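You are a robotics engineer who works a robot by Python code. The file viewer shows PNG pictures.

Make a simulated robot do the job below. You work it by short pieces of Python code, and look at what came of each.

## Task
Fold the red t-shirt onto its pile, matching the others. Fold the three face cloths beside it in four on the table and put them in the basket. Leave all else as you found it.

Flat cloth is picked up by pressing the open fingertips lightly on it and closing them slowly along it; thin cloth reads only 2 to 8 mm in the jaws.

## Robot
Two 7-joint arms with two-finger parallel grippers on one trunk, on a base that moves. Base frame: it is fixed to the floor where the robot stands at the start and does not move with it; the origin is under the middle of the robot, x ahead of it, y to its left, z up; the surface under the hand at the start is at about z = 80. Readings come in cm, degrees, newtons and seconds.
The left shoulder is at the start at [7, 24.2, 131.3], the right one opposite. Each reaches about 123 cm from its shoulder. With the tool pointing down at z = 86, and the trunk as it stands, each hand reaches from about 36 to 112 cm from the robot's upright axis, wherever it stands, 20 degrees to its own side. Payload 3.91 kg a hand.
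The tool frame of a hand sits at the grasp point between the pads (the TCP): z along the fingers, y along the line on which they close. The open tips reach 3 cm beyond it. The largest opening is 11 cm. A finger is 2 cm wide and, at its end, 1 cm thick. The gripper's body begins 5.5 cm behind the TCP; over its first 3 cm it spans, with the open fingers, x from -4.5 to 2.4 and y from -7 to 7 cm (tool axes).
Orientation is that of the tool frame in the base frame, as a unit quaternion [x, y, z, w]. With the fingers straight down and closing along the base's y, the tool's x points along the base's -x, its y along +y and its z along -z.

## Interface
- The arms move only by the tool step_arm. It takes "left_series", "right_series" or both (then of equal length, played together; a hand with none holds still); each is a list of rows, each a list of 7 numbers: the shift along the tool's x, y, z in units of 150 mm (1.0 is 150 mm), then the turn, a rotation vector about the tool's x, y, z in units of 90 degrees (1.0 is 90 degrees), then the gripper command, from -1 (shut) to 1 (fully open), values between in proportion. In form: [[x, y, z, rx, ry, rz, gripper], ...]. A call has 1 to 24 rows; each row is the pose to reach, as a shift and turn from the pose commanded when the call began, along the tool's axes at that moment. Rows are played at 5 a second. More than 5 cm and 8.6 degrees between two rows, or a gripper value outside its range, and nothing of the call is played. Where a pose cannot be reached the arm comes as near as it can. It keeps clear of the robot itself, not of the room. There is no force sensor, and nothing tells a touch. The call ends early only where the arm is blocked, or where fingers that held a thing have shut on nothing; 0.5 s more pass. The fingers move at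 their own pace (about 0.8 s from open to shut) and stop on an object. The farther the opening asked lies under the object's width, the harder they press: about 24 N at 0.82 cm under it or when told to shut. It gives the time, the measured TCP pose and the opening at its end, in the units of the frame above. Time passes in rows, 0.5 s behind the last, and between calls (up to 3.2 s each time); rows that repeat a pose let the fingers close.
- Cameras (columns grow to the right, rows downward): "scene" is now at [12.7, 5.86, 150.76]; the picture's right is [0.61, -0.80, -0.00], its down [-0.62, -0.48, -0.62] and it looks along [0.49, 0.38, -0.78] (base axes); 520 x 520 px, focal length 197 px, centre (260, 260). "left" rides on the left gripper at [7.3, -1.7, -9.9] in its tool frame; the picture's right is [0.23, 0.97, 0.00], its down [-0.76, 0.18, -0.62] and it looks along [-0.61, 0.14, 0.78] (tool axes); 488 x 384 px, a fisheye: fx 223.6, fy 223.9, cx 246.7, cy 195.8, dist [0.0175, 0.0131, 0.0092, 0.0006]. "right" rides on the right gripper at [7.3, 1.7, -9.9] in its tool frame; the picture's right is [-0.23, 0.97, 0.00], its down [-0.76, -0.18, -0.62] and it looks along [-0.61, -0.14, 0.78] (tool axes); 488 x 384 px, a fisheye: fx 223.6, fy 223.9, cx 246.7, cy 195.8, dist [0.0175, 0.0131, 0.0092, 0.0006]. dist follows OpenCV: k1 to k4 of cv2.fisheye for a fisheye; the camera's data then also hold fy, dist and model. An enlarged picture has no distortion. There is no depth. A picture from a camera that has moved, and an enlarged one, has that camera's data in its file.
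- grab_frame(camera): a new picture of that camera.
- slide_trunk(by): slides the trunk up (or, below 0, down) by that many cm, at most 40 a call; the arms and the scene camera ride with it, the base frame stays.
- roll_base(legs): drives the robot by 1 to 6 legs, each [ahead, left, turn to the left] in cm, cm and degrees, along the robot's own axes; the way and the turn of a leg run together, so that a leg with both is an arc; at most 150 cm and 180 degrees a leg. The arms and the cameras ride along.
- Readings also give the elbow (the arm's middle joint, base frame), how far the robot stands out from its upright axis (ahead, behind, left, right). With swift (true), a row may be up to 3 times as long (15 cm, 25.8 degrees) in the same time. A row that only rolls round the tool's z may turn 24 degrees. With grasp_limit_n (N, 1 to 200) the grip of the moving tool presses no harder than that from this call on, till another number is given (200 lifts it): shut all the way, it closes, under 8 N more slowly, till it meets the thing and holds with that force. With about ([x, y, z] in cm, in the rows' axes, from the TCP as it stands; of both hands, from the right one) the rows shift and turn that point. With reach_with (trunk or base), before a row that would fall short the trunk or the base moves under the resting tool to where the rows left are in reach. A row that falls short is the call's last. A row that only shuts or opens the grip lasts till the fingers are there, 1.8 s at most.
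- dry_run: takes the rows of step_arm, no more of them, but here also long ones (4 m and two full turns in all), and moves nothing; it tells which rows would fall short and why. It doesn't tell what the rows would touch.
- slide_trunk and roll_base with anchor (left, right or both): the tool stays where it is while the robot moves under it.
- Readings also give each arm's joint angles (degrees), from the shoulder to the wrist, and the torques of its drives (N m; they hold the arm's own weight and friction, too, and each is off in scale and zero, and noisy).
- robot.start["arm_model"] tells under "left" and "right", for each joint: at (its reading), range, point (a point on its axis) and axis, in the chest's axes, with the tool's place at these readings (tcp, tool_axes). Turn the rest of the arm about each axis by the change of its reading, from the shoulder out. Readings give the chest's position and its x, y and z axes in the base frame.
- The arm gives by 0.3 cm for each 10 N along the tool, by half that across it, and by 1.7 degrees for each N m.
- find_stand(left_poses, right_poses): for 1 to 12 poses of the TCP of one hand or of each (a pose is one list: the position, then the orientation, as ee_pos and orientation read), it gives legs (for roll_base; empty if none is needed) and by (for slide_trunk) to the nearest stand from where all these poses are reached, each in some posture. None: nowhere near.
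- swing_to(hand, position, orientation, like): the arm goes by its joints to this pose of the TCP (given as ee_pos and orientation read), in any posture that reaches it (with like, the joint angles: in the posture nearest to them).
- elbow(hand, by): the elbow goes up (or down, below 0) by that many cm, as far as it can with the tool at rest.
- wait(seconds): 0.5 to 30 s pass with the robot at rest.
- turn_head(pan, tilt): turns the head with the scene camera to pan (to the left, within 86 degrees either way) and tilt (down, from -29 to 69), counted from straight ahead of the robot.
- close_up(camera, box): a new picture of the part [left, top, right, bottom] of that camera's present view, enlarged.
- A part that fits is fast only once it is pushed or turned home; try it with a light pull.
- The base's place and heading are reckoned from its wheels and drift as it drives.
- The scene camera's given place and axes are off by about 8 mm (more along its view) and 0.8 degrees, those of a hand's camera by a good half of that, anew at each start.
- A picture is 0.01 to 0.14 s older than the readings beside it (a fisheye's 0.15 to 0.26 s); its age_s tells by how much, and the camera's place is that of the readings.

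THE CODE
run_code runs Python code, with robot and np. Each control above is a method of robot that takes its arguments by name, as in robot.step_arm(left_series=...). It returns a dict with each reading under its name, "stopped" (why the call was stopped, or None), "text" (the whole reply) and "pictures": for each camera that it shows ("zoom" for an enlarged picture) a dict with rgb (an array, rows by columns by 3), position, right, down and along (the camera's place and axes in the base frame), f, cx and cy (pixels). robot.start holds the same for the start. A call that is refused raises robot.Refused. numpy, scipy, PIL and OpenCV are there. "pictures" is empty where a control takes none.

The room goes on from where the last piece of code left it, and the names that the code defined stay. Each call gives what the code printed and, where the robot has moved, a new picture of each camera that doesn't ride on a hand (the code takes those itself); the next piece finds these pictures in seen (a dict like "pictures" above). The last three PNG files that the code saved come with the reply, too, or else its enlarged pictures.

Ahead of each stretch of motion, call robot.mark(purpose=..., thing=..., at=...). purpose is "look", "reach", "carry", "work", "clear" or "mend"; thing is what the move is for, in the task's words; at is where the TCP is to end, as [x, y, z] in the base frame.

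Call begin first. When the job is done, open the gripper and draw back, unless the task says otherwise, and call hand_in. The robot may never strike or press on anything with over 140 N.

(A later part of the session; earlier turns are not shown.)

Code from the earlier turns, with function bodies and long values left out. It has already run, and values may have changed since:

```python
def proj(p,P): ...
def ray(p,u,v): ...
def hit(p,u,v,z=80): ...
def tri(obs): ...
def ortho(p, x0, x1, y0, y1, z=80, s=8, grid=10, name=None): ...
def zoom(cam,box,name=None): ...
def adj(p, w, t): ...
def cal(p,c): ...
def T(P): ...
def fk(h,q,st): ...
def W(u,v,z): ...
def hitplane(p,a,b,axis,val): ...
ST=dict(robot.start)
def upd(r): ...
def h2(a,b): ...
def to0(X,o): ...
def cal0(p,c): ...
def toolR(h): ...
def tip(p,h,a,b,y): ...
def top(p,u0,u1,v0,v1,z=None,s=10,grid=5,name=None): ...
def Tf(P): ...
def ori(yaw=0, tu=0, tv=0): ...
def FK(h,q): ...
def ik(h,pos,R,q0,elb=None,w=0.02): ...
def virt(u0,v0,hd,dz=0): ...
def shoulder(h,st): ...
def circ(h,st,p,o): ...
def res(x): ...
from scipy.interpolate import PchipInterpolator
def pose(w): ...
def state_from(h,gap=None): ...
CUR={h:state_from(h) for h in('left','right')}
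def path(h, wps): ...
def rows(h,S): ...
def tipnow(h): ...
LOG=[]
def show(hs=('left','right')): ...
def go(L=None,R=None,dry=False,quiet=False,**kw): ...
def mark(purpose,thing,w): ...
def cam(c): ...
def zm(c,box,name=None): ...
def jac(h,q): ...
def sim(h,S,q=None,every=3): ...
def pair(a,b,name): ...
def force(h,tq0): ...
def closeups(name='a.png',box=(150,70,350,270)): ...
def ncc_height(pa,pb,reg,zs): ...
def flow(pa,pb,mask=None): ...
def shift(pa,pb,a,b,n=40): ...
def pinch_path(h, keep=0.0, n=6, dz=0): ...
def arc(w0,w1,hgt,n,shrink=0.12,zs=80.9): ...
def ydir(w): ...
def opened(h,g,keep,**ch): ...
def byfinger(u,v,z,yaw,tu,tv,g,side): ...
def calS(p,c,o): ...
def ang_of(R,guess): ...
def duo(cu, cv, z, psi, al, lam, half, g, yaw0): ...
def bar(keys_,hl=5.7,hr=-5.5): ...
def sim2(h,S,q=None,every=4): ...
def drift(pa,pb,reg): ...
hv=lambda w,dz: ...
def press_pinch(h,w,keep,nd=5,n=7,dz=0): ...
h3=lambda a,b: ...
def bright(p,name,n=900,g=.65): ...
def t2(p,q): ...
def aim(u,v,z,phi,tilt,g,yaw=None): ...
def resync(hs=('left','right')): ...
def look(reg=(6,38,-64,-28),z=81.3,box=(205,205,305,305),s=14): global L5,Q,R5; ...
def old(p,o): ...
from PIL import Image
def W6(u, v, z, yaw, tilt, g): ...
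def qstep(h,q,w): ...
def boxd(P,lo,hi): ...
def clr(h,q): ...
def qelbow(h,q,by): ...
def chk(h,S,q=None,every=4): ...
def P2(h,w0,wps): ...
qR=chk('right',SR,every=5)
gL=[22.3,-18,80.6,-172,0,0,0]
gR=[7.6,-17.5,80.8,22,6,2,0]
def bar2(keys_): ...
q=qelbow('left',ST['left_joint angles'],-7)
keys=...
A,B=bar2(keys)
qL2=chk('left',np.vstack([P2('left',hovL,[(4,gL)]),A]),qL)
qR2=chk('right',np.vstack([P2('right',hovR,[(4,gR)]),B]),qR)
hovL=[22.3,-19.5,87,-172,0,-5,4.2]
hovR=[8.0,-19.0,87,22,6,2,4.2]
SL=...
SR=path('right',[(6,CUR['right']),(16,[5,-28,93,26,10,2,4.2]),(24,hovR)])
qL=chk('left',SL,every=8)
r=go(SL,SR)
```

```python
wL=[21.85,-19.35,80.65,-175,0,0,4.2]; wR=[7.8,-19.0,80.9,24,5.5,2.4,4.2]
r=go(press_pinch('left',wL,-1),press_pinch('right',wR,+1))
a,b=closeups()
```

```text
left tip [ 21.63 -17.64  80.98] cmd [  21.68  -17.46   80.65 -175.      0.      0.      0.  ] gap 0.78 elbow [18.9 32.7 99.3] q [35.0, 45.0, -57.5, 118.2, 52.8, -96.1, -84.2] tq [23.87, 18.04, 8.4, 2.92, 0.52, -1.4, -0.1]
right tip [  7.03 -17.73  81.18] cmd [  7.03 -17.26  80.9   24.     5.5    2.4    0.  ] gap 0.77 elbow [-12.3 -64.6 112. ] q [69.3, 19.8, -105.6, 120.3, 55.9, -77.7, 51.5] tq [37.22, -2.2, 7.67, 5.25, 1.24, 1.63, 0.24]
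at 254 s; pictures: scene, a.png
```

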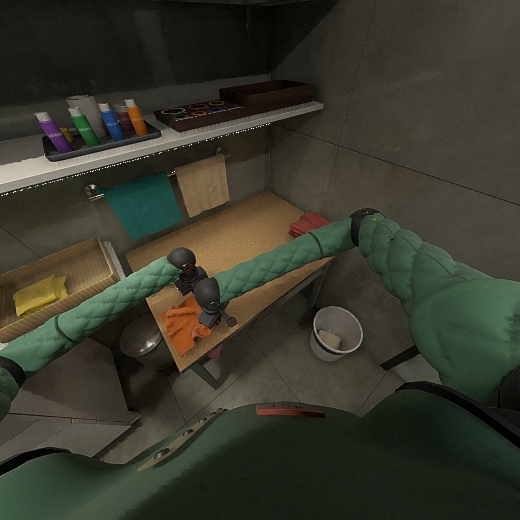

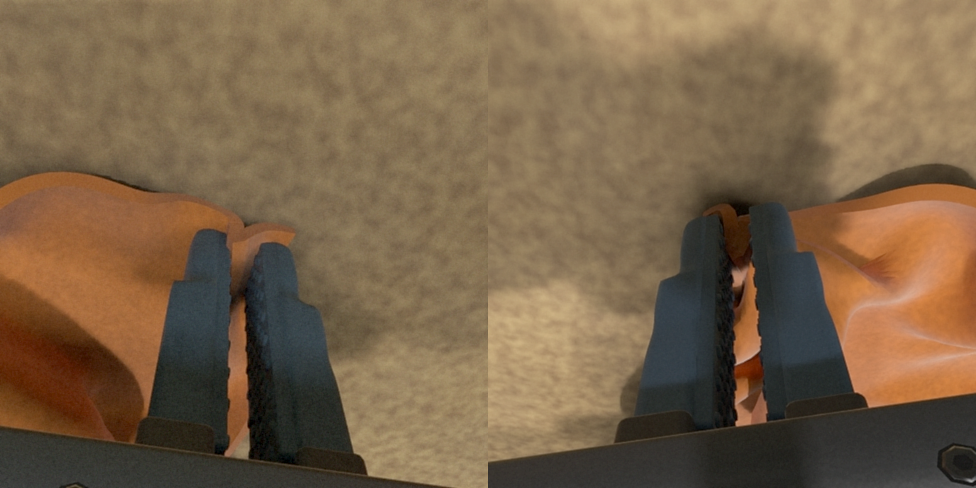

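```python
mark('work','orange face cloth',[32,-29.5,84,-90,-25,0,0])
keys=[(0,[14.35,-17.36,80.8,0,0,0,-6,7.33,5,24]),(5,[14.5,-19,88,8,0,0,-4,9.3,0,8]),(11,[13,-28,99,48,-6,0,0,10.3,0,0]),(17,[11,-39,102,86,-18,0,0,10.5,0,0])]
A,B=bar2(keys)
k=np.arange(1,18); A[:,5]+=np.interp(k,[0,6,11,17],[0,-10,-20,-20]); B[:,5]+=np.interp(k,[0,11,17],[0,8,12])
print(rows('left',A)[1:],rows('right',B)[1:])
qL=chk('left',A); qR=chk('right',B)
r=go(A,B)
L5=cam('left'); R5=cam('right'); pair(L5,R5,'a.png'); Q=zm('scene',(190,230,310,350)); bright(Q,'b.png',800)
```

```text
(np.float64(2.2609575239454176), np.float64(8.211196657718759)) (np.float64(3.7414514555127147), np.float64(7.195209083056517))
   left 4 [ 36.  49. -52. 120.  58. -93. -86.] err 0.0 elb [ 19.3  35.  102.2] wr [ 24.2 -14.5 108.3]
   left 8 [ 36.  49. -45. 125.  63. -95. -66.] err 0.0 elb [ 19.5  35.2 102.7] wr [ 23.7 -13.  115.5]
   left 12 [  36.   43.  -39.  128.   69. -100.  -32.] err 0.0 elb [ 19.4  31.1 100. ] wr [ 21.  -14.4 120.6]
   left 16 [  36.   34.  -37.  127.   74. -105.   -0.] err 0.0 elb [18.5 23.2 95.8] wr [ 18.6 -19.4 122. ]
   left 17 [  35.   31.  -37.  127.   74. -104.    7.] err 0.0 elb [17.6 21.2 94.4] wr [ 17.9 -20.8 121.7]
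  clearance (axis to thing, row): {'shelf': (14.9, 11), 'basket': (16.0, 1), 'board': (12.8, 16), 'counter': (12.2, 1), 'wall': (74.2, 17)}
   right 4 [  71.   24. -101.  125.   62.  -81.   58.] err 0.0 elb [-14.5 -67.8 114. ] wr [  3.2 -21.4 108.3]
   right 8 [ 77.  33. -97. 127.  77. -78.  36.] err 0.0 elb [-20.7 -74.  120.3] wr [  4.3 -30.9 115.8]
   right 12 [ 82.  42. -93. 120.  94. -81.  -9.] err 0.0 elb [-27.6 -77.9 124.8] wr [  9.  -44.  120.9]
   right 16 [ 83.  43. -91. 107. 103. -91. -46.] err 0.0 elb [-27.8 -78.1 125.8] wr [ 15.6 -53.5 122.2]
   right 17 [ 83.  42. -91. 104. 104. -95. -55.] err 0.0 elb [-27.1 -77.8 126. ] wr [ 17.4 -55.2 122.1]
  clearance (axis to thing, row): {'shelf': (17.1, 17), 'basket': (39.5, 1), 'board': (35.7, 1), 'counter': (60.1, 1), 'wall': (16.7, 14)}
left tip [ 11.71 -28.59 101.97] cmd [ 11.73 -28.53 102.   -94.   -17.96 -18.74   0.  ] gap 0.41 elbow [20.3 22.3 97.1] q [39.3, 33.7, -43.0, 126.7, 75.7, -99.2, 9.3] tq [33.16, 9.03, 11.53, 4.01, 0.62, 0.17, -0.09]
right tip [ 10.23 -49.63 101.84] cmd [ 10.27 -49.47 102.    86.   -17.96  13.26   0.  ] gap 0.37 elbow [-28.  -77.7 126.6] q [83.6, 43.2, -91.6, 107.0, 103.9, -93.3, -53.2] tq [50.21, 4.12, 16.39, 0.74, 0.94, 0.39, 0.19]
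at 260 s; pictures: scene, a.png, b.png
```

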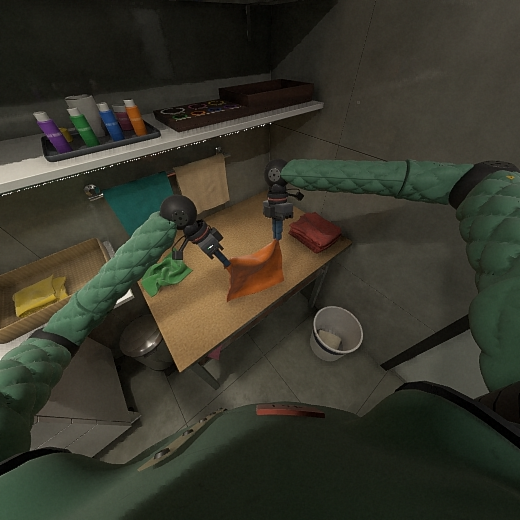

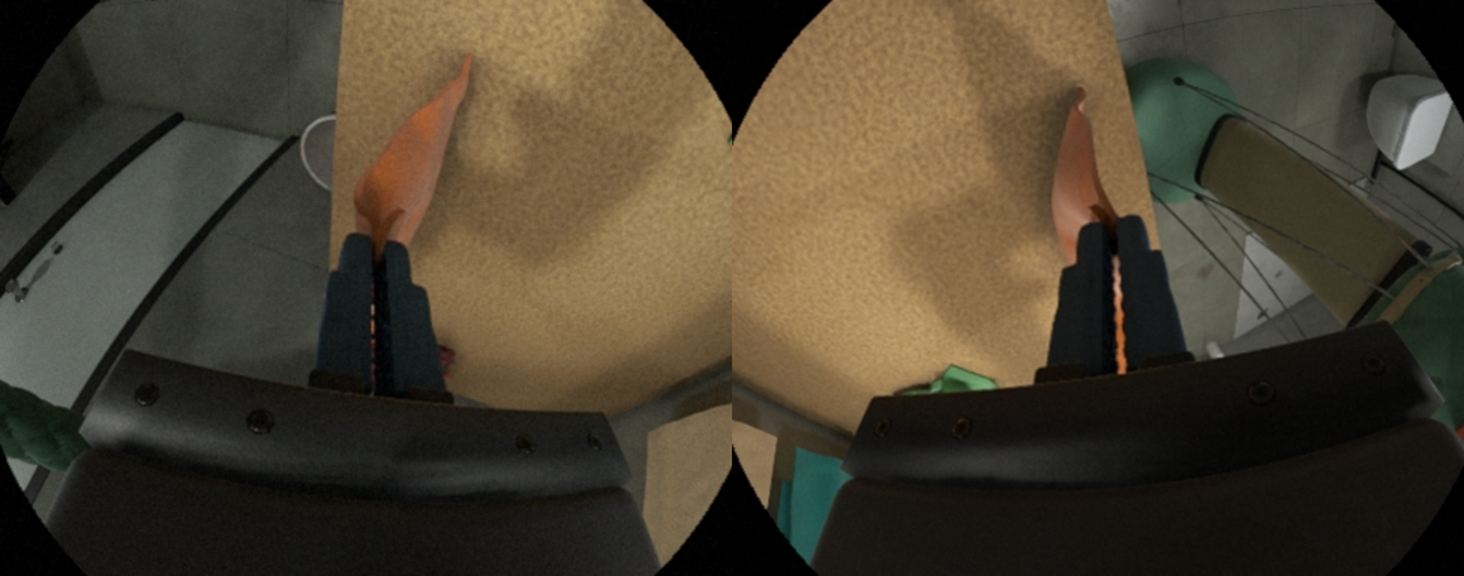

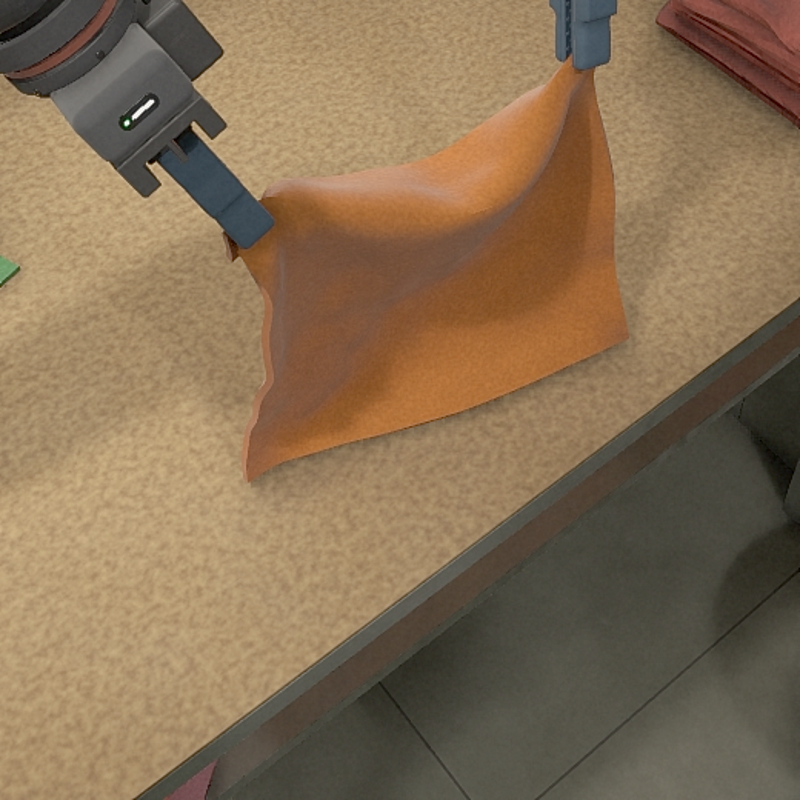

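```python
A=path('left',[(4,[18,-29,97,-91,-25,-14,0]),(10,[30,-29.3,87,-90,-28,-5,0]),(13,[33,-29.3,84.5,-90,-25,-3,0])])
B=path('right',[(4,[17.5,-50.2,97,89,-25,9,0]),(10,[30,-50.6,87,90,-28,3,0]),(13,[33,-50.6,84.5,90,-25,2,0])])
qL=chk('left',A,every=7); qR=chk('right',B,every=7)
r=go(A,B)
look(reg=(6,40,-56,-24),z=81.3,box=(185,225,295,335),s=14)
```

```text
left 7 [  41.   34.  -44.  103.   82. -103.   -5.] err 0.0 elb [20.7 21.4 98. ] wr [ 33.9 -25.1 111.2]
   left 13 [  44.   32.  -49.   88.   77. -104.  -15.] err 0.0 elb [22.1 18.3 99.2] wr [ 41.8 -27.4 104.7]
  clearance (axis to thing, row): {'shelf': (14.6, 3), 'basket': (8.2, 13), 'board': (10.7, 12), 'counter': (18.3, 1), 'wall': (67.6, 13)}
   right 7 [  81.   22.  -98.   75.  100. -100.  -68.] err 0.0 elb [-11.6 -68.5 122.3] wr [ 34.7 -53.3 111. ]
   right 13 [  78.   10. -100.   54.   95.  -97.  -77.] err 0.0 elb [ -4.4 -60.  118.9] wr [ 42.8 -52.1 104.2]
  clearance (axis to thing, row): {'shelf': (14.3, 3), 'basket': (55.6, 13), 'board': (55.4, 13), 'counter': (93.1, 13), 'wall': (17.9, 1)}
left tip [ 32.96 -29.32  84.45] cmd [ 33.  -29.3  84.5 -90.  -25.   -3.    0. ] gap 0.41 elbow [ 23.2  18.7 100.2] q [46.2, 32.1, -52.3, 88.7, 78.2, -101.3, -13.3] tq [43.56, 8.64, 13.21, 6.14, 0.74, -0.48, -0.01]
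right tip [ 32.98 -50.67  84.41] cmd [ 33.  -50.6  84.5  90.  -25.    2.    0. ] gap 0.37 elbow [ -5.9 -61.4 119.2] q [77.5, 13.3, -99.0, 59.8, 93.6, -96.6, -73.8] tq [63.57, 1.88, 13.5, -0.49, 0.83, 0.09, 0.21]
at 263 s; pictures: scene, a.png, b.png, c.png
```

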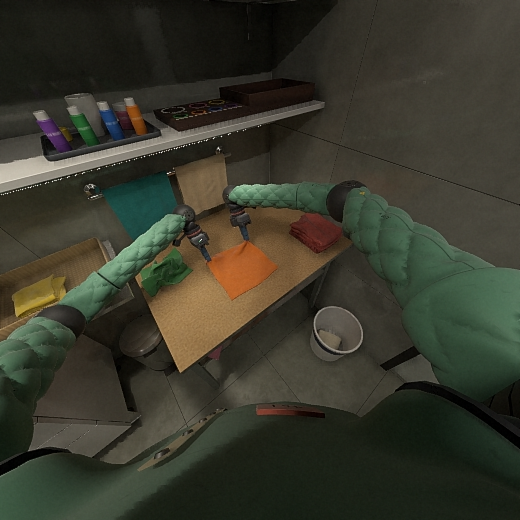

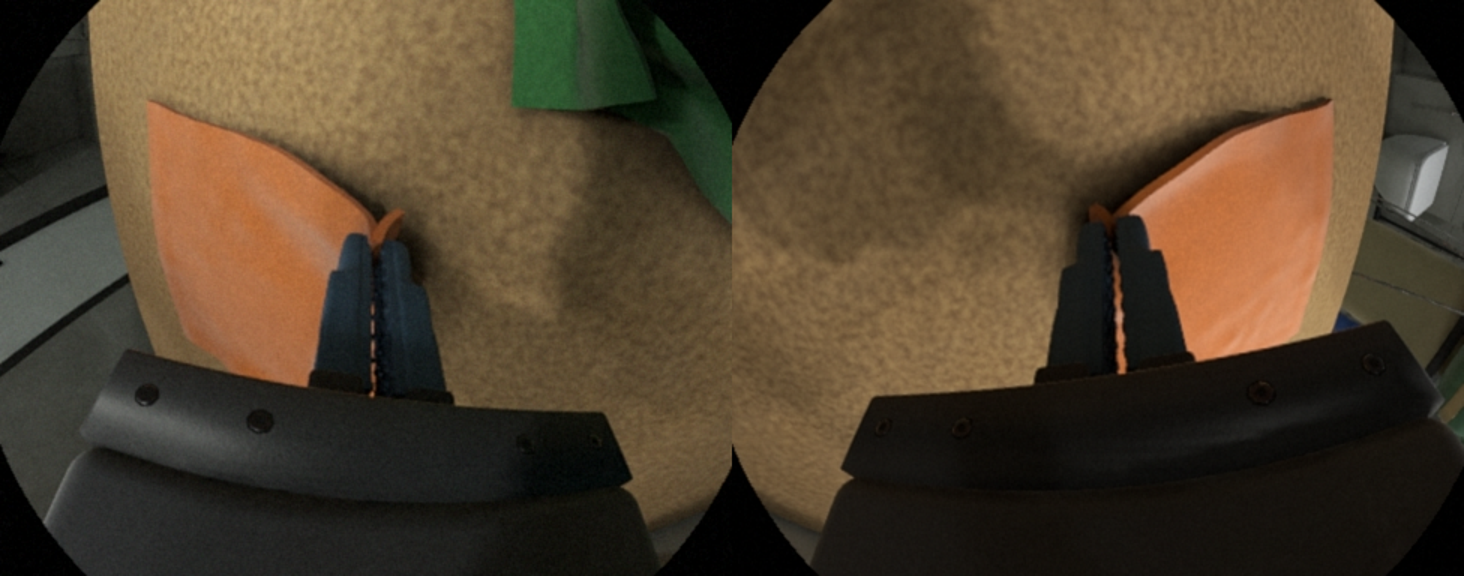

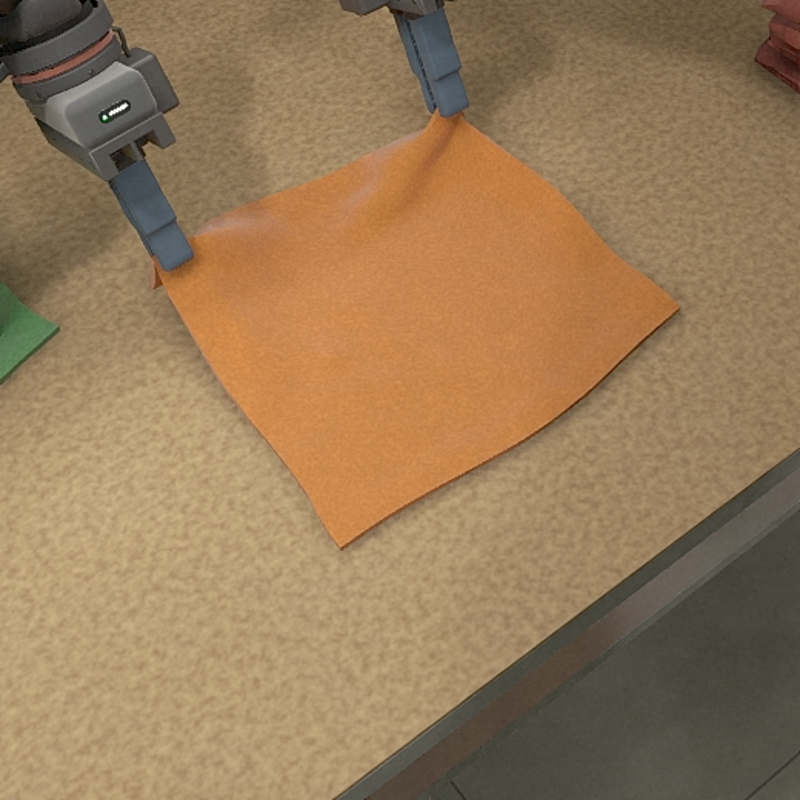

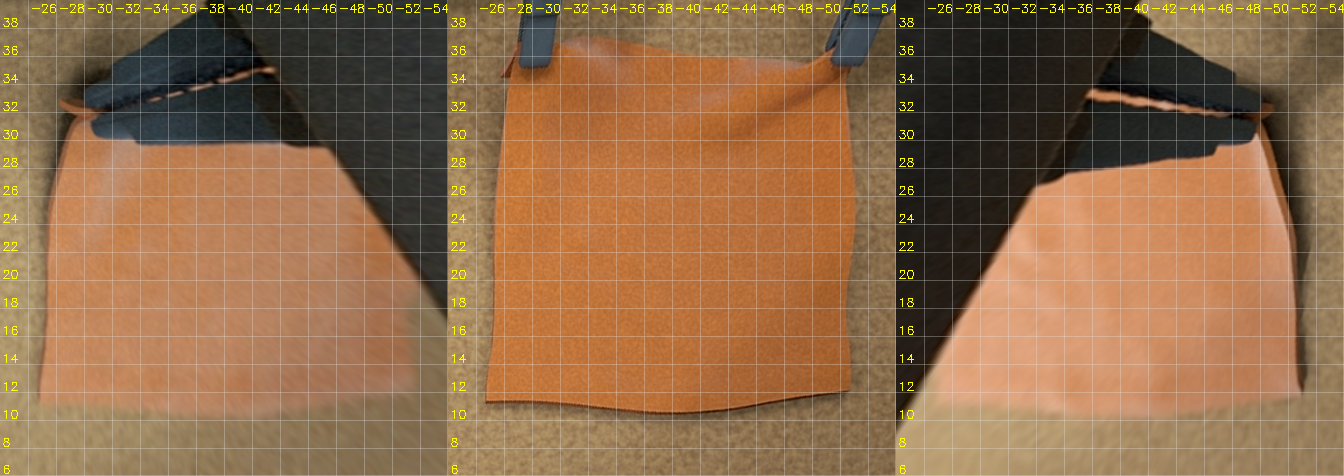

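```python
eL=[14.3,-28.6,82.7,-90,40,0,0]; eR=[15.7,-51.0,82.7,90,40,0,0]
mark('work','orange face cloth',eL)
A=arc(CUR['left'],eL,6.0,16); B=arc(CUR['right'],eR,6.0,16)
qL=chk('left',A,every=8); qR=chk('right',B,every=8)
r=go(A,B)
look(reg=(4,32,-56,-24),z=81.5,box=(190,235,295,340),s=14)
```

```text
left 8 [  47.   36.  -61.  116.   51. -103.    6.] err 0.0 elb [ 23.8  21.3 101.6] wr [ 20.3 -27.6 111.4]
   left 16 [  45.   31.  -84.  123.   11. -112.   20.] err 0.0 elb [21.3 17.3 97.5] wr [ -0.3 -27.8  99.3]
  clearance (axis to thing, row): {'shelf': (19.8, 6), 'basket': (8.6, 1), 'board': (11.3, 15), 'counter': (21.6, 7), 'wall': (67.2, 13)}
   right 8 [ 79.  35. -96.  97.  76. -72. -57.] err 0.0 elb [-21.2 -75.  121.8] wr [ 22.  -51.9 111.5]
   right 16 [ 64.  51. -95. 115.  30. -47. -35.] err 0.0 elb [-37.9 -78.5 114.4] wr [  1.9 -51.8  99.9]
  clearance (axis to thing, row): {'shelf': (19.4, 6), 'basket': (55.7, 1), 'board': (55.7, 1), 'counter': (92.3, 16), 'wall': (16.3, 14)}
left tip [ 14.17 -28.6   82.71] cmd [ 14.3 -28.6  82.7 -90.   40.    0.    0. ] gap 0.39 elbow [21.3 17.2 97.4] q [45.5, 30.1, -83.5, 121.9, 10.9, -111.8, 19.1] tq [31.73, 4.23, 11.36, 6.21, -0.22, -0.52, -0.15]
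right tip [ 15.6  -51.16  82.61] cmd [ 15.7 -51.   82.7  90.   40.    0.    0. ] gap 0.37 elbow [-37.9 -77.9 114.6] q [64.1, 50.7, -96.1, 115.8, 28.6, -46.5, -33.6] tq [41.48, 9.66, 14.07, 5.54, 0.19, 0.93, 0.2]
at 268 s; pictures: scene, a.png, b.png, c.png
```

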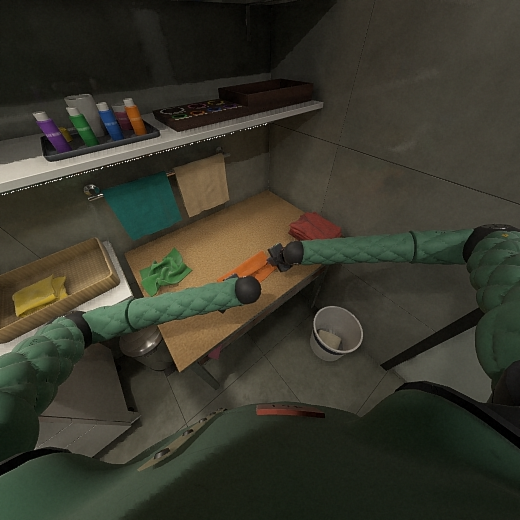

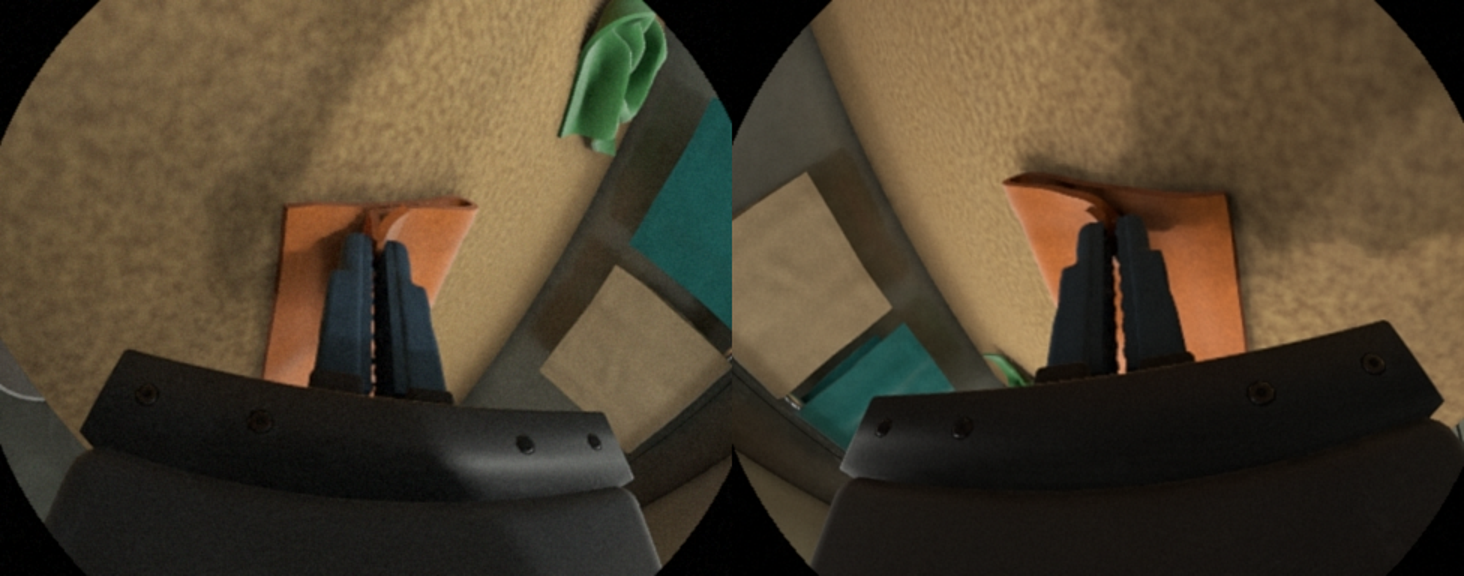

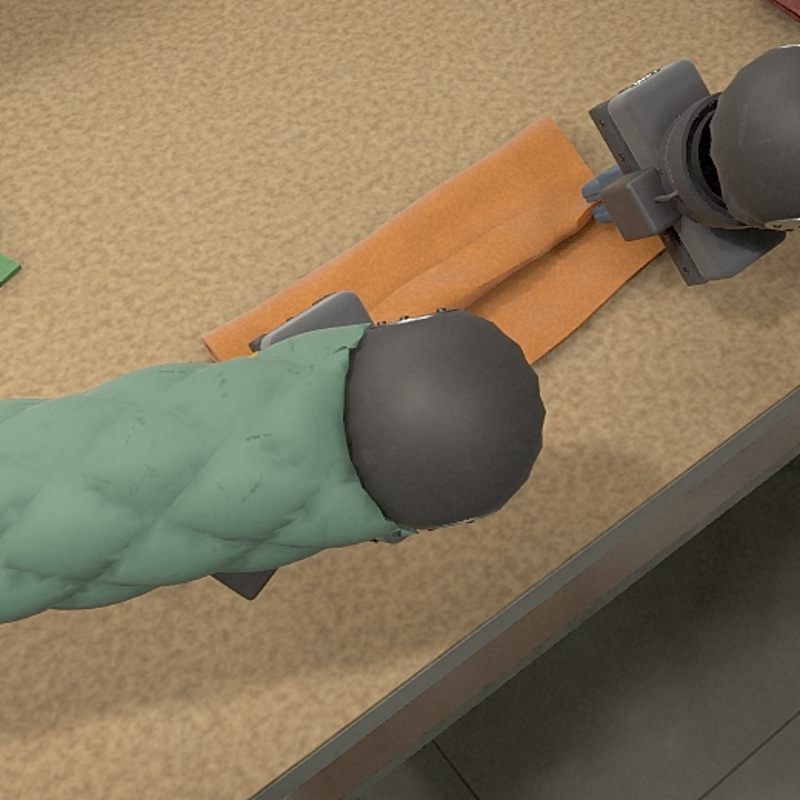

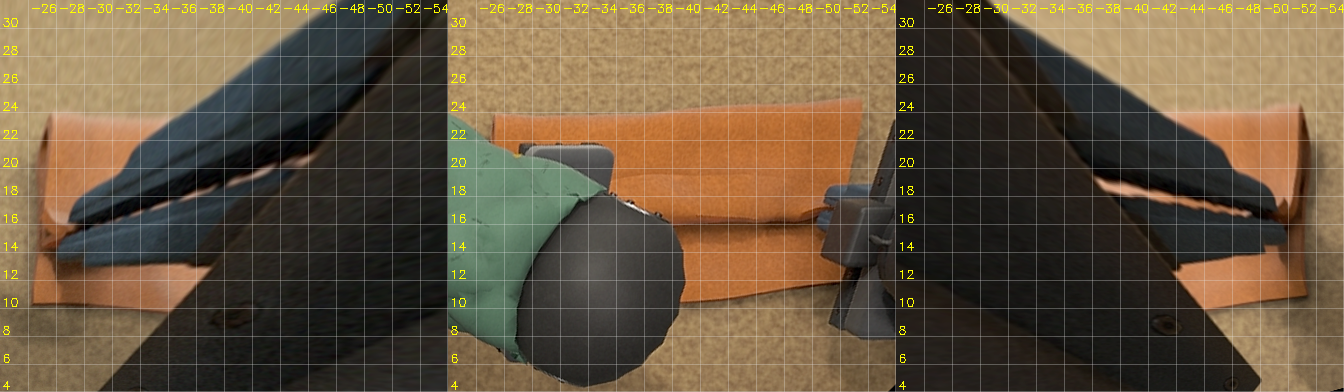

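```python
mark('clear','orange face cloth',[7,-28.6,84.5,-90,30,0,3.6])
hov=[16.5,-27.5,88,0,0,-4,4.4]
A=path('left',[(3,[15.2,-28.6,83.6,-90,38,0,3.6]),(8,[8.5,-28.6,83.3,-90,30,0,3.6]),(11,[6.5,-27.5,86.5,-80,22,0,4]),(17,[11,-26,89,-38,10,-3,4.4]),(23,hov)])
B=path('right',[(3,[16.6,-51,83.6,90,38,0,3.6]),(8,[9.5,-51,83.3,90,30,0,3.6]),(11,[6.5,-52,86.5,82,25,0,4]),(21,[3,-56,95,35,20,0,4.2]),(23,[3,-56,95,35,20,0,4.2])])
print(rows('left',A)[1:],rows('right',B)[1:])
qL=chk('left',A,every=6); qR=chk('right',B,every=12)
r=go(A[:11],B[:11],quiet=True)
assert not r['stopped']
mark('reach','orange face cloth',[16.5,-28,81,0,0,-4,4.4])
r=go(A[11:],B[11:])
look(reg=(4,32,-56,-22),z=81.6,box=(190,235,295,340),s=14)
```

```text
(np.float64(1.721300991565473), np.float64(8.231783351676933)) (np.float64(1.7920468966772678), np.float64(6.366286796452395))
   left 6 [  44.   30.  -81.  125.   16. -113.   20.] err 0.0 elb [20.2 17.2 96.7] wr [ -1.2 -27.8 101.4]
   left 12 [  41.   30.  -73.  130.   31. -115.   37.] err 0.0 elb [19.1 17.5 95.5] wr [ -1.4 -26.5 107.6]
   left 18 [  31.   29.  -52.  128.   38. -114.   66.] err 0.0 elb [13.9 20.7 90.8] wr [  7.8 -24.8 110.7]
   left 23 [  27.   25.  -41.  120.   42. -115.   87.] err 0.0 elb [11.2 18.4 88.3] wr [ 15.7 -26.5 110. ]
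  clearance (axis to thing, row): {'shelf': (26.1, 23), 'basket': (15.0, 2), 'board': (11.7, 1), 'counter': (19.3, 17), 'wall': (67.2, 1)}
   right 12 [ 72.  57. -97. 124.  51. -59. -33.] err 0.0 elb [-42.8 -80.7 120. ] wr [ -2.8 -53.3 107.8]
   right 23 [ 72.  64. -89. 127.  63. -67.   2.] err 0.0 elb [-48.  -81.2 122.4] wr [ -4.8 -56.9 115.6]
  clearance (axis to thing, row): {'shelf': (40.1, 20), 'basket': (64.0, 3), 'board': (60.5, 3), 'counter': (92.4, 1), 'wall': (13.8, 17)}
left tip [ 16.42 -27.55  87.96] cmd [ 16.5 -27.5  88.    0.   -0.   -4.    4.4] gap 4.27 elbow [20.6 22.9 97.5] q [40.5, 35.0, -58.2, 120.0, 53.8, -102.3, 99.0] tq [33.52, 8.21, 12.27, 6.04, 0.41, -0.17, -0.14]
right tip [  2.93 -56.19  94.84] cmd [  3.  -56.   95.   35.   20.    0.    4.2] gap 4.28 elbow [-48.  -80.3 122.5] q [71.1, 63.7, -88.5, 128.0, 61.2, -66.6, 2.4] tq [35.65, 10.71, 14.03, 2.91, 0.31, 0.77, 0.26]
at 273 s; pictures: scene, a.png, b.png, c.png
```

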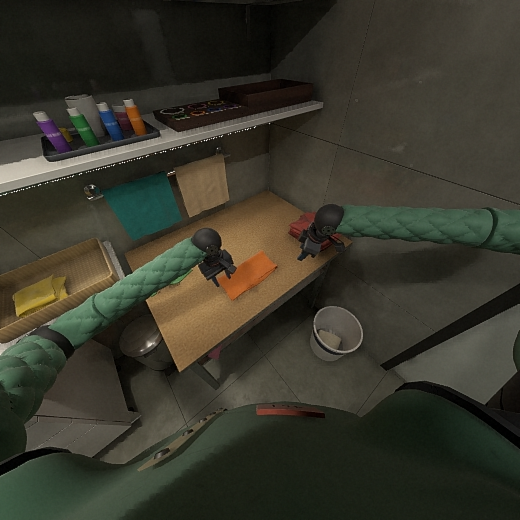

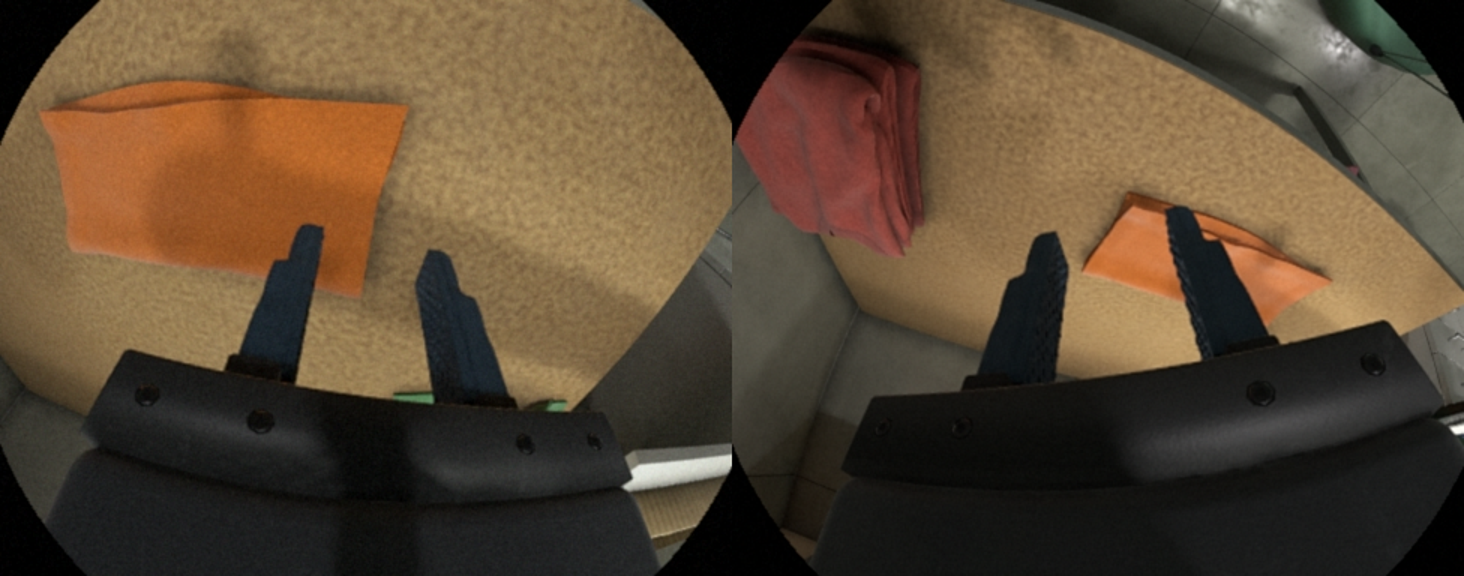

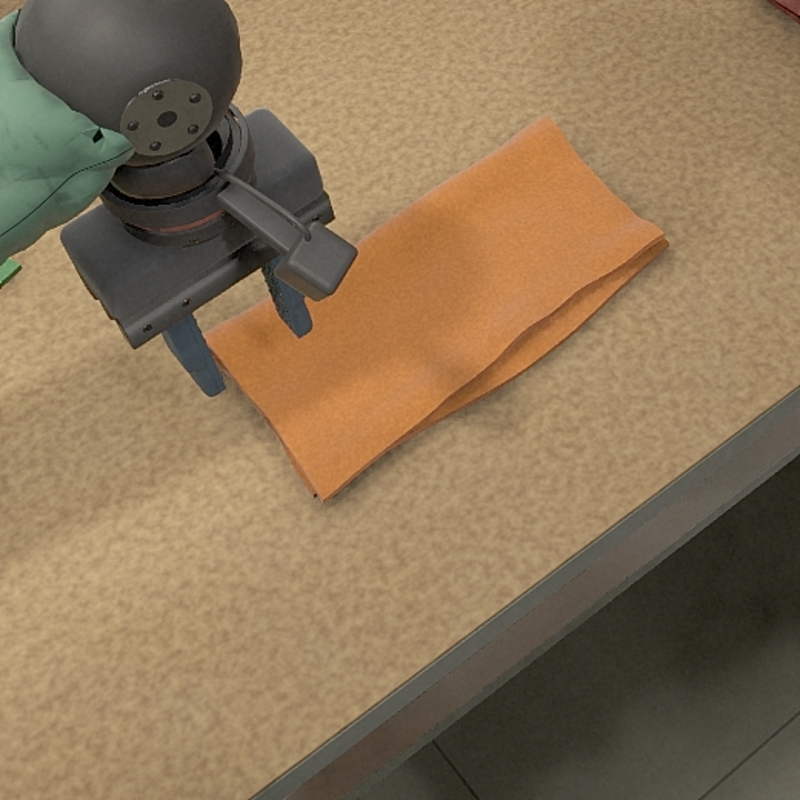

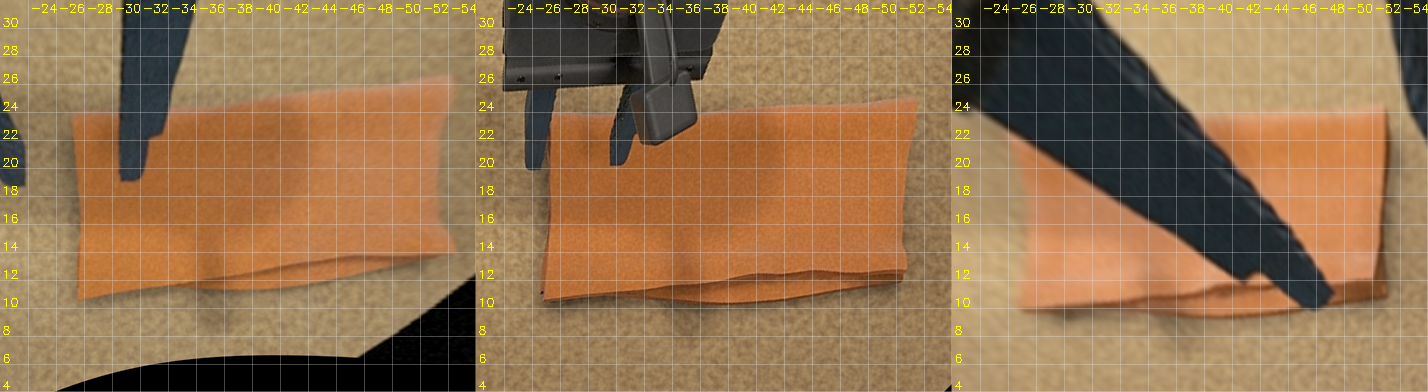

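```python
for s,c in LOG[-22:]:
    print(s['clock'],c['left'].round(2),s['left_finger_gap'],T(s['left_elbow']))
Zl=zm('left',(150,40,330,220)); bright(Zl,'a.png',800)
Image.fromarray(np.hstack([top(p,8,26,-36,-24,z=81.6,s=36,grid=1) for p in (Zl,Q)])).save('b.png')
```

```text
196.8 [  7.5 -36.4  87.5 -90.   25.    0.    0. ] 0.34 [ 27.5   4.6 109.2]
201.0 [ 27.3 -35.7  82.6 -90.  -42.    5.    0. ] 0.32 [ 26.2  10.8 105. ]
203.9 [ 33.  -35.   88.  -90.  -25.    2.    3.5] 3.54 [ 28.7  13.5 109.9]
208.0 [ 23.6 -36.   84.    0.   -0.   -4.    4.4] 4.44 [ 26.1  16.1 104.7]
210.9 [ 23.7  -38.1   81.04   0.     0.    -8.     0.  ] 0.78 [ 25.2  15.5 103.2]
212.7 [ 23.54 -44.53  87.71   0.     0.    12.41   0.  ] 0.73 [ 26.7   1.7 109.2]
215.0 [ 23.3 -54.6  83.3   0.    0.   40.    0. ] 0.66 [ 17.9 -20.3 117. ]
216.1 [ 23.2 -56.4  83.5   0.    0.   40.    0. ] 0.66 [ 16.  -22.2 117. ]
219.1 [ 23.2 -61.5  88.    0.    0.   10.    4.4] 4.39 [ 22.8 -15.1 120. ]
221.0 [ 23.3 -48.6  86.    0.    0.  -10.    4.6] 4.39 [ 30.3   4.3 117.2]
225.6 [ 23.4  -50.77  81.51   0.     0.   -10.     0.  ] 1.09 [ 23.7   3.7 102.7]
228.1 [ 27. -40.  97.   0.   0. -45.   0.] 1.0 [ 24.1  24.6 103. ]
236.6 [ 49.5  19.  106.    0.    0.  -58.    0. ] 0.99 [  3.9  58.7 111.8]
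241.9 [ 50.   30.3  92.9   0.    0.  -20.    0. ] 1.0 [  5.5  60.9 121.3]
244.3 [ 49.   31.  101.5   0.    0.  -16.    4. ] 4.01 [  4.4  61.4 120.8]
251.4 [  22.3  -19.5   87.  -172.     0.    -5.     4.2] 4.01 [ 19.8  32.  100.1]
254.3 [  21.68  -17.46   80.65 -175.      0.      0.      0.  ] 0.78 [18.9 32.7 99.3]
258.9 [ 11.73 -28.53 102.   -94.   -17.96 -18.74   0.  ] 0.41 [20.3 22.3 97.1]
263.3 [ 33.  -29.3  84.5 -90.  -25.   -3.    0. ] 0.41 [ 23.2  18.7 100.2]
267.7 [ 14.3 -28.6  82.7 -90.   40.    0.    0. ] 0.39 [21.3 17.2 97.4]
270.4 [  6.5 -27.5  86.5 -80.   22.    0.    4. ] 3.96 [19.2 16.7 95.1]
273.1 [ 16.5 -27.5  88.    0.   -0.   -4.    4.4] 4.27 [20.6 22.9 97.5]
at 273 s; pictures: a.png, b.png
```

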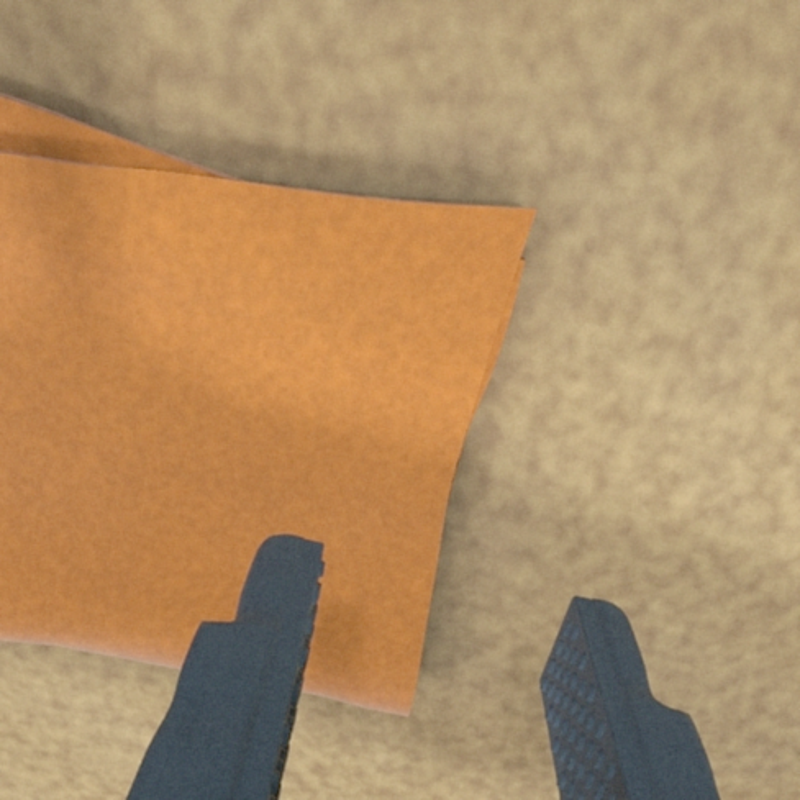

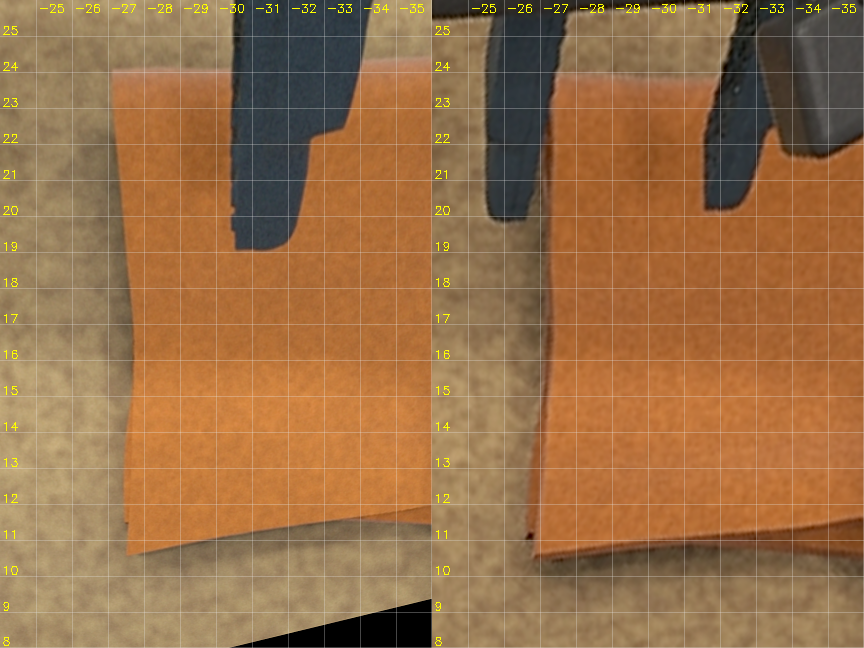

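```python
w=[17.0,-29.1,80.9,2,0,-4,4.4]
S=press_pinch('left',w,-1,nd=6); S[-8:,5]=np.r_[np.linspace(-4,-8,8)[1:],-8]
r=go(S)
Zl=zm('left',(150,70,350,270)); bright(Zl,'a.png',700); Q=zm('scene',(205,255,265,315)); bright(Q,'b.png',700)
```

```text
left tip [ 17.12 -31.01  81.25] cmd [ 17.07 -31.09  81.04   2.     0.    -8.     0.  ] gap 0.77 elbow [18.6 21.8 94.9] q [37.6, 32.7, -60.0, 113.6, 48.2, -94.0, 97.6] tq [28.74, 6.17, 7.92, 5.9, 1.1, 0.09, -0.07]
at 276 s; pictures: scene, a.png, b.png
```

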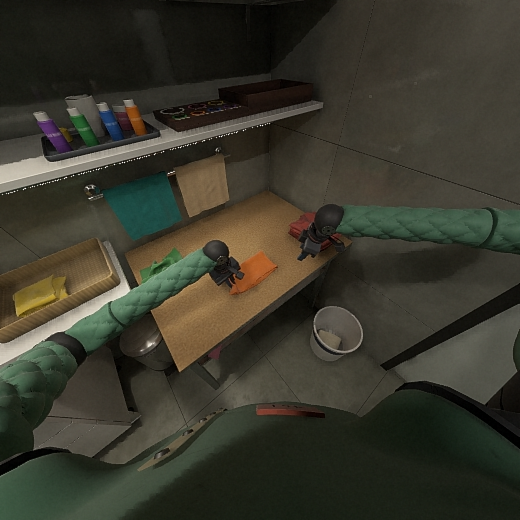

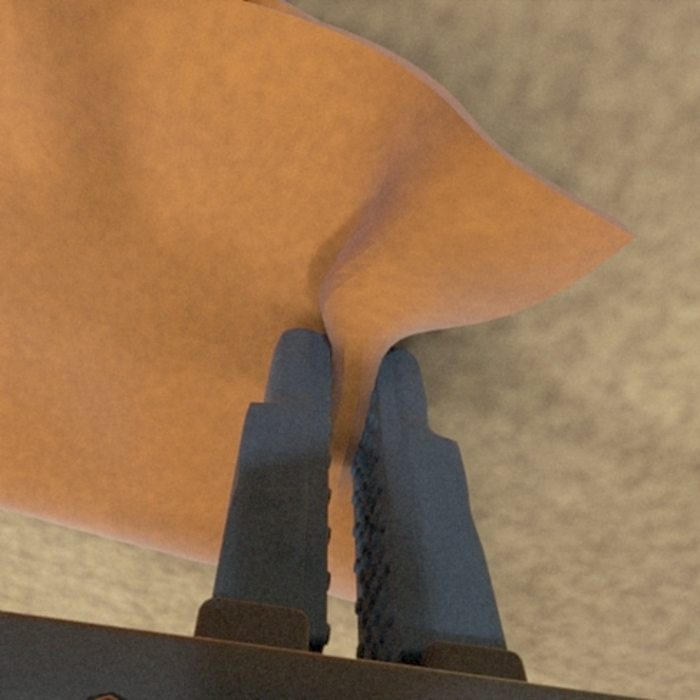

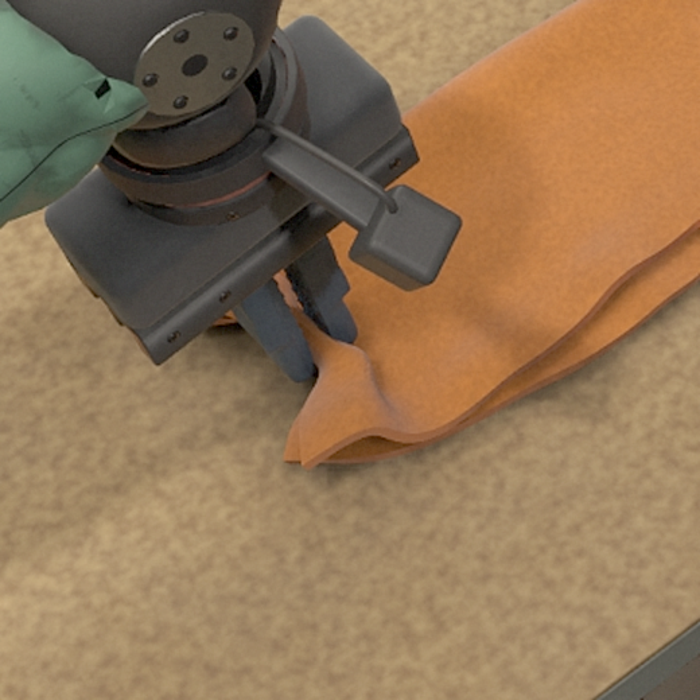

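```python
e2=[18.0,-50.8,83.3,2,0,40,0]
mark('work','orange face cloth',e2)
A2=arc(CUR['left'],e2,6.3,15)
qL=chk('left',A2,every=5)
r=go(A2[:5])
Zl=zm('left',(110,20,390,300)); bright(Zl,'a.png',700); Q=zm('scene',(205,245,275,315)); bright(Q,'b.png',700); Zr=zm('right',(220,80,420,280)); bright(Zr,'c.png',700)
```

```text
left 5 [  47.   23.  -63.  105.   54. -111.  101.] err 0.0 elb [20.7  9.8 97.6] wr [ 16.6 -39.  108. ]
   left 10 [  64.   10.  -81.   82.   70. -115.  104.] err 0.0 elb [ 23.3  -6.3 108.5] wr [ 17. -56. 107.]
   left 15 [  71.   -2.  -97.   60.   81. -115.   99.] err 0.0 elb [ 19.1 -17.2 113.4] wr [ 17.3 -65.4  99.9]
  clearance (axis to thing, row): {'shelf': (21.1, 13), 'basket': (14.4, 7), 'board': (11.7, 4), 'counter': (21.1, 1), 'wall': (29.6, 15)}
left tip [ 17.2  -35.9   86.07] cmd [ 17.3  -35.89  86.15   2.     0.     6.58   0.  ] gap 0.75 elbow [ 23.8  11.5 101. ] q [51.5, 25.7, -69.3, 106.2, 58.3, -106.4, 104.4] tq [40.57, 2.29, 14.16, 5.18, 0.37, -0.43, -0.19]
at 278 s; pictures: scene, a.png, b.png, c.png
```

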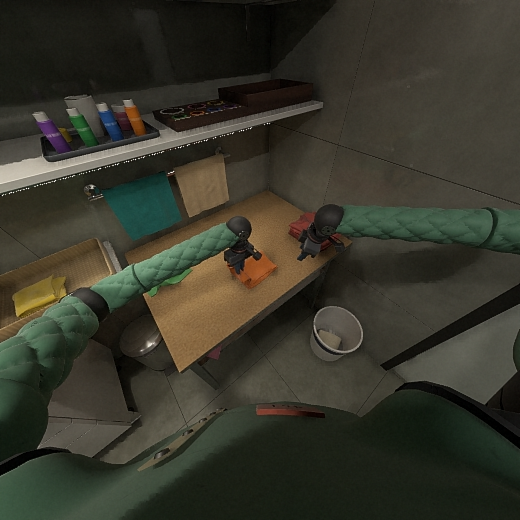

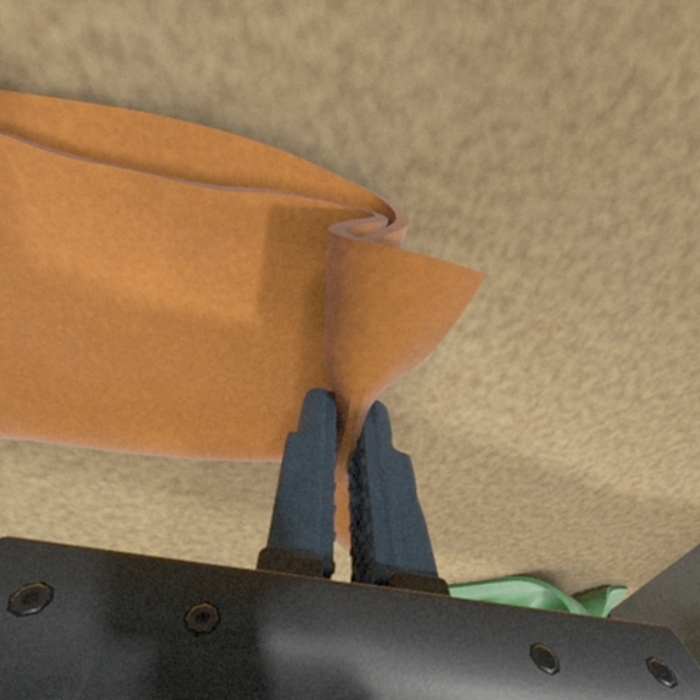

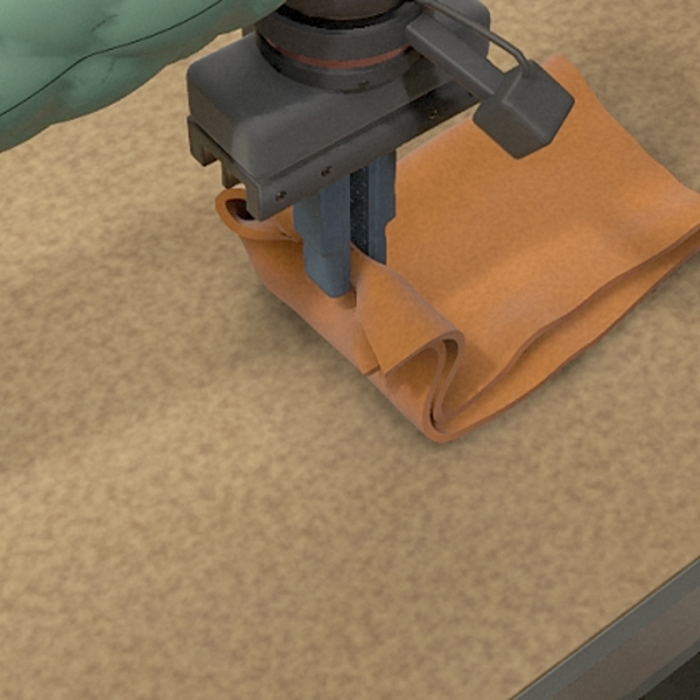

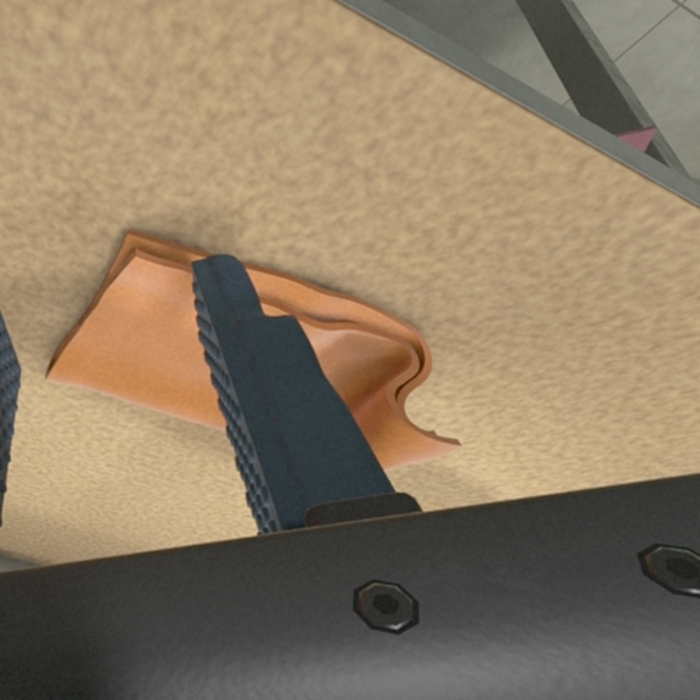

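```python
r=go(A2[5:],[(5,[-1,-55,96,35,20,0,4.2])])
Q=zm('scene',(215,235,295,315)); L5=cam('left'); R5=cam('right'); pair(L5,R5,'a.png'); bright(Q,'b.png',800)
Image.fromarray(np.hstack([top(p,6,30,-60,-36,z=81.7,s=18,grid=2) for p in (L5,Q,R5)])).save('c.png')
```

```text
left tip [ 17.89 -50.83  83.27] cmd [ 18.  -50.8  83.3   2.    0.   40.    0. ] gap 0.7 elbow [ 21.  -17.5 119.6] q [78.9, -2.6, -110.1, 63.3, 94.3, -106.6, 101.0] tq [51.18, -3.13, 13.62, -3.8, 0.44, -1.0, -0.14]
right tip [ -1.1  -55.13  95.83] cmd [ -1.  -55.   96.   35.   20.    0.    4.2] gap 4.28 elbow [-51.2 -80.3 123.4] q [70.9, 67.3, -88.6, 133.3, 60.1, -67.4, 4.2] tq [31.99, 11.32, 13.33, 2.81, 0.47, 0.81, 0.2]
at 280 s; pictures: scene, a.png, b.png, c.png
```

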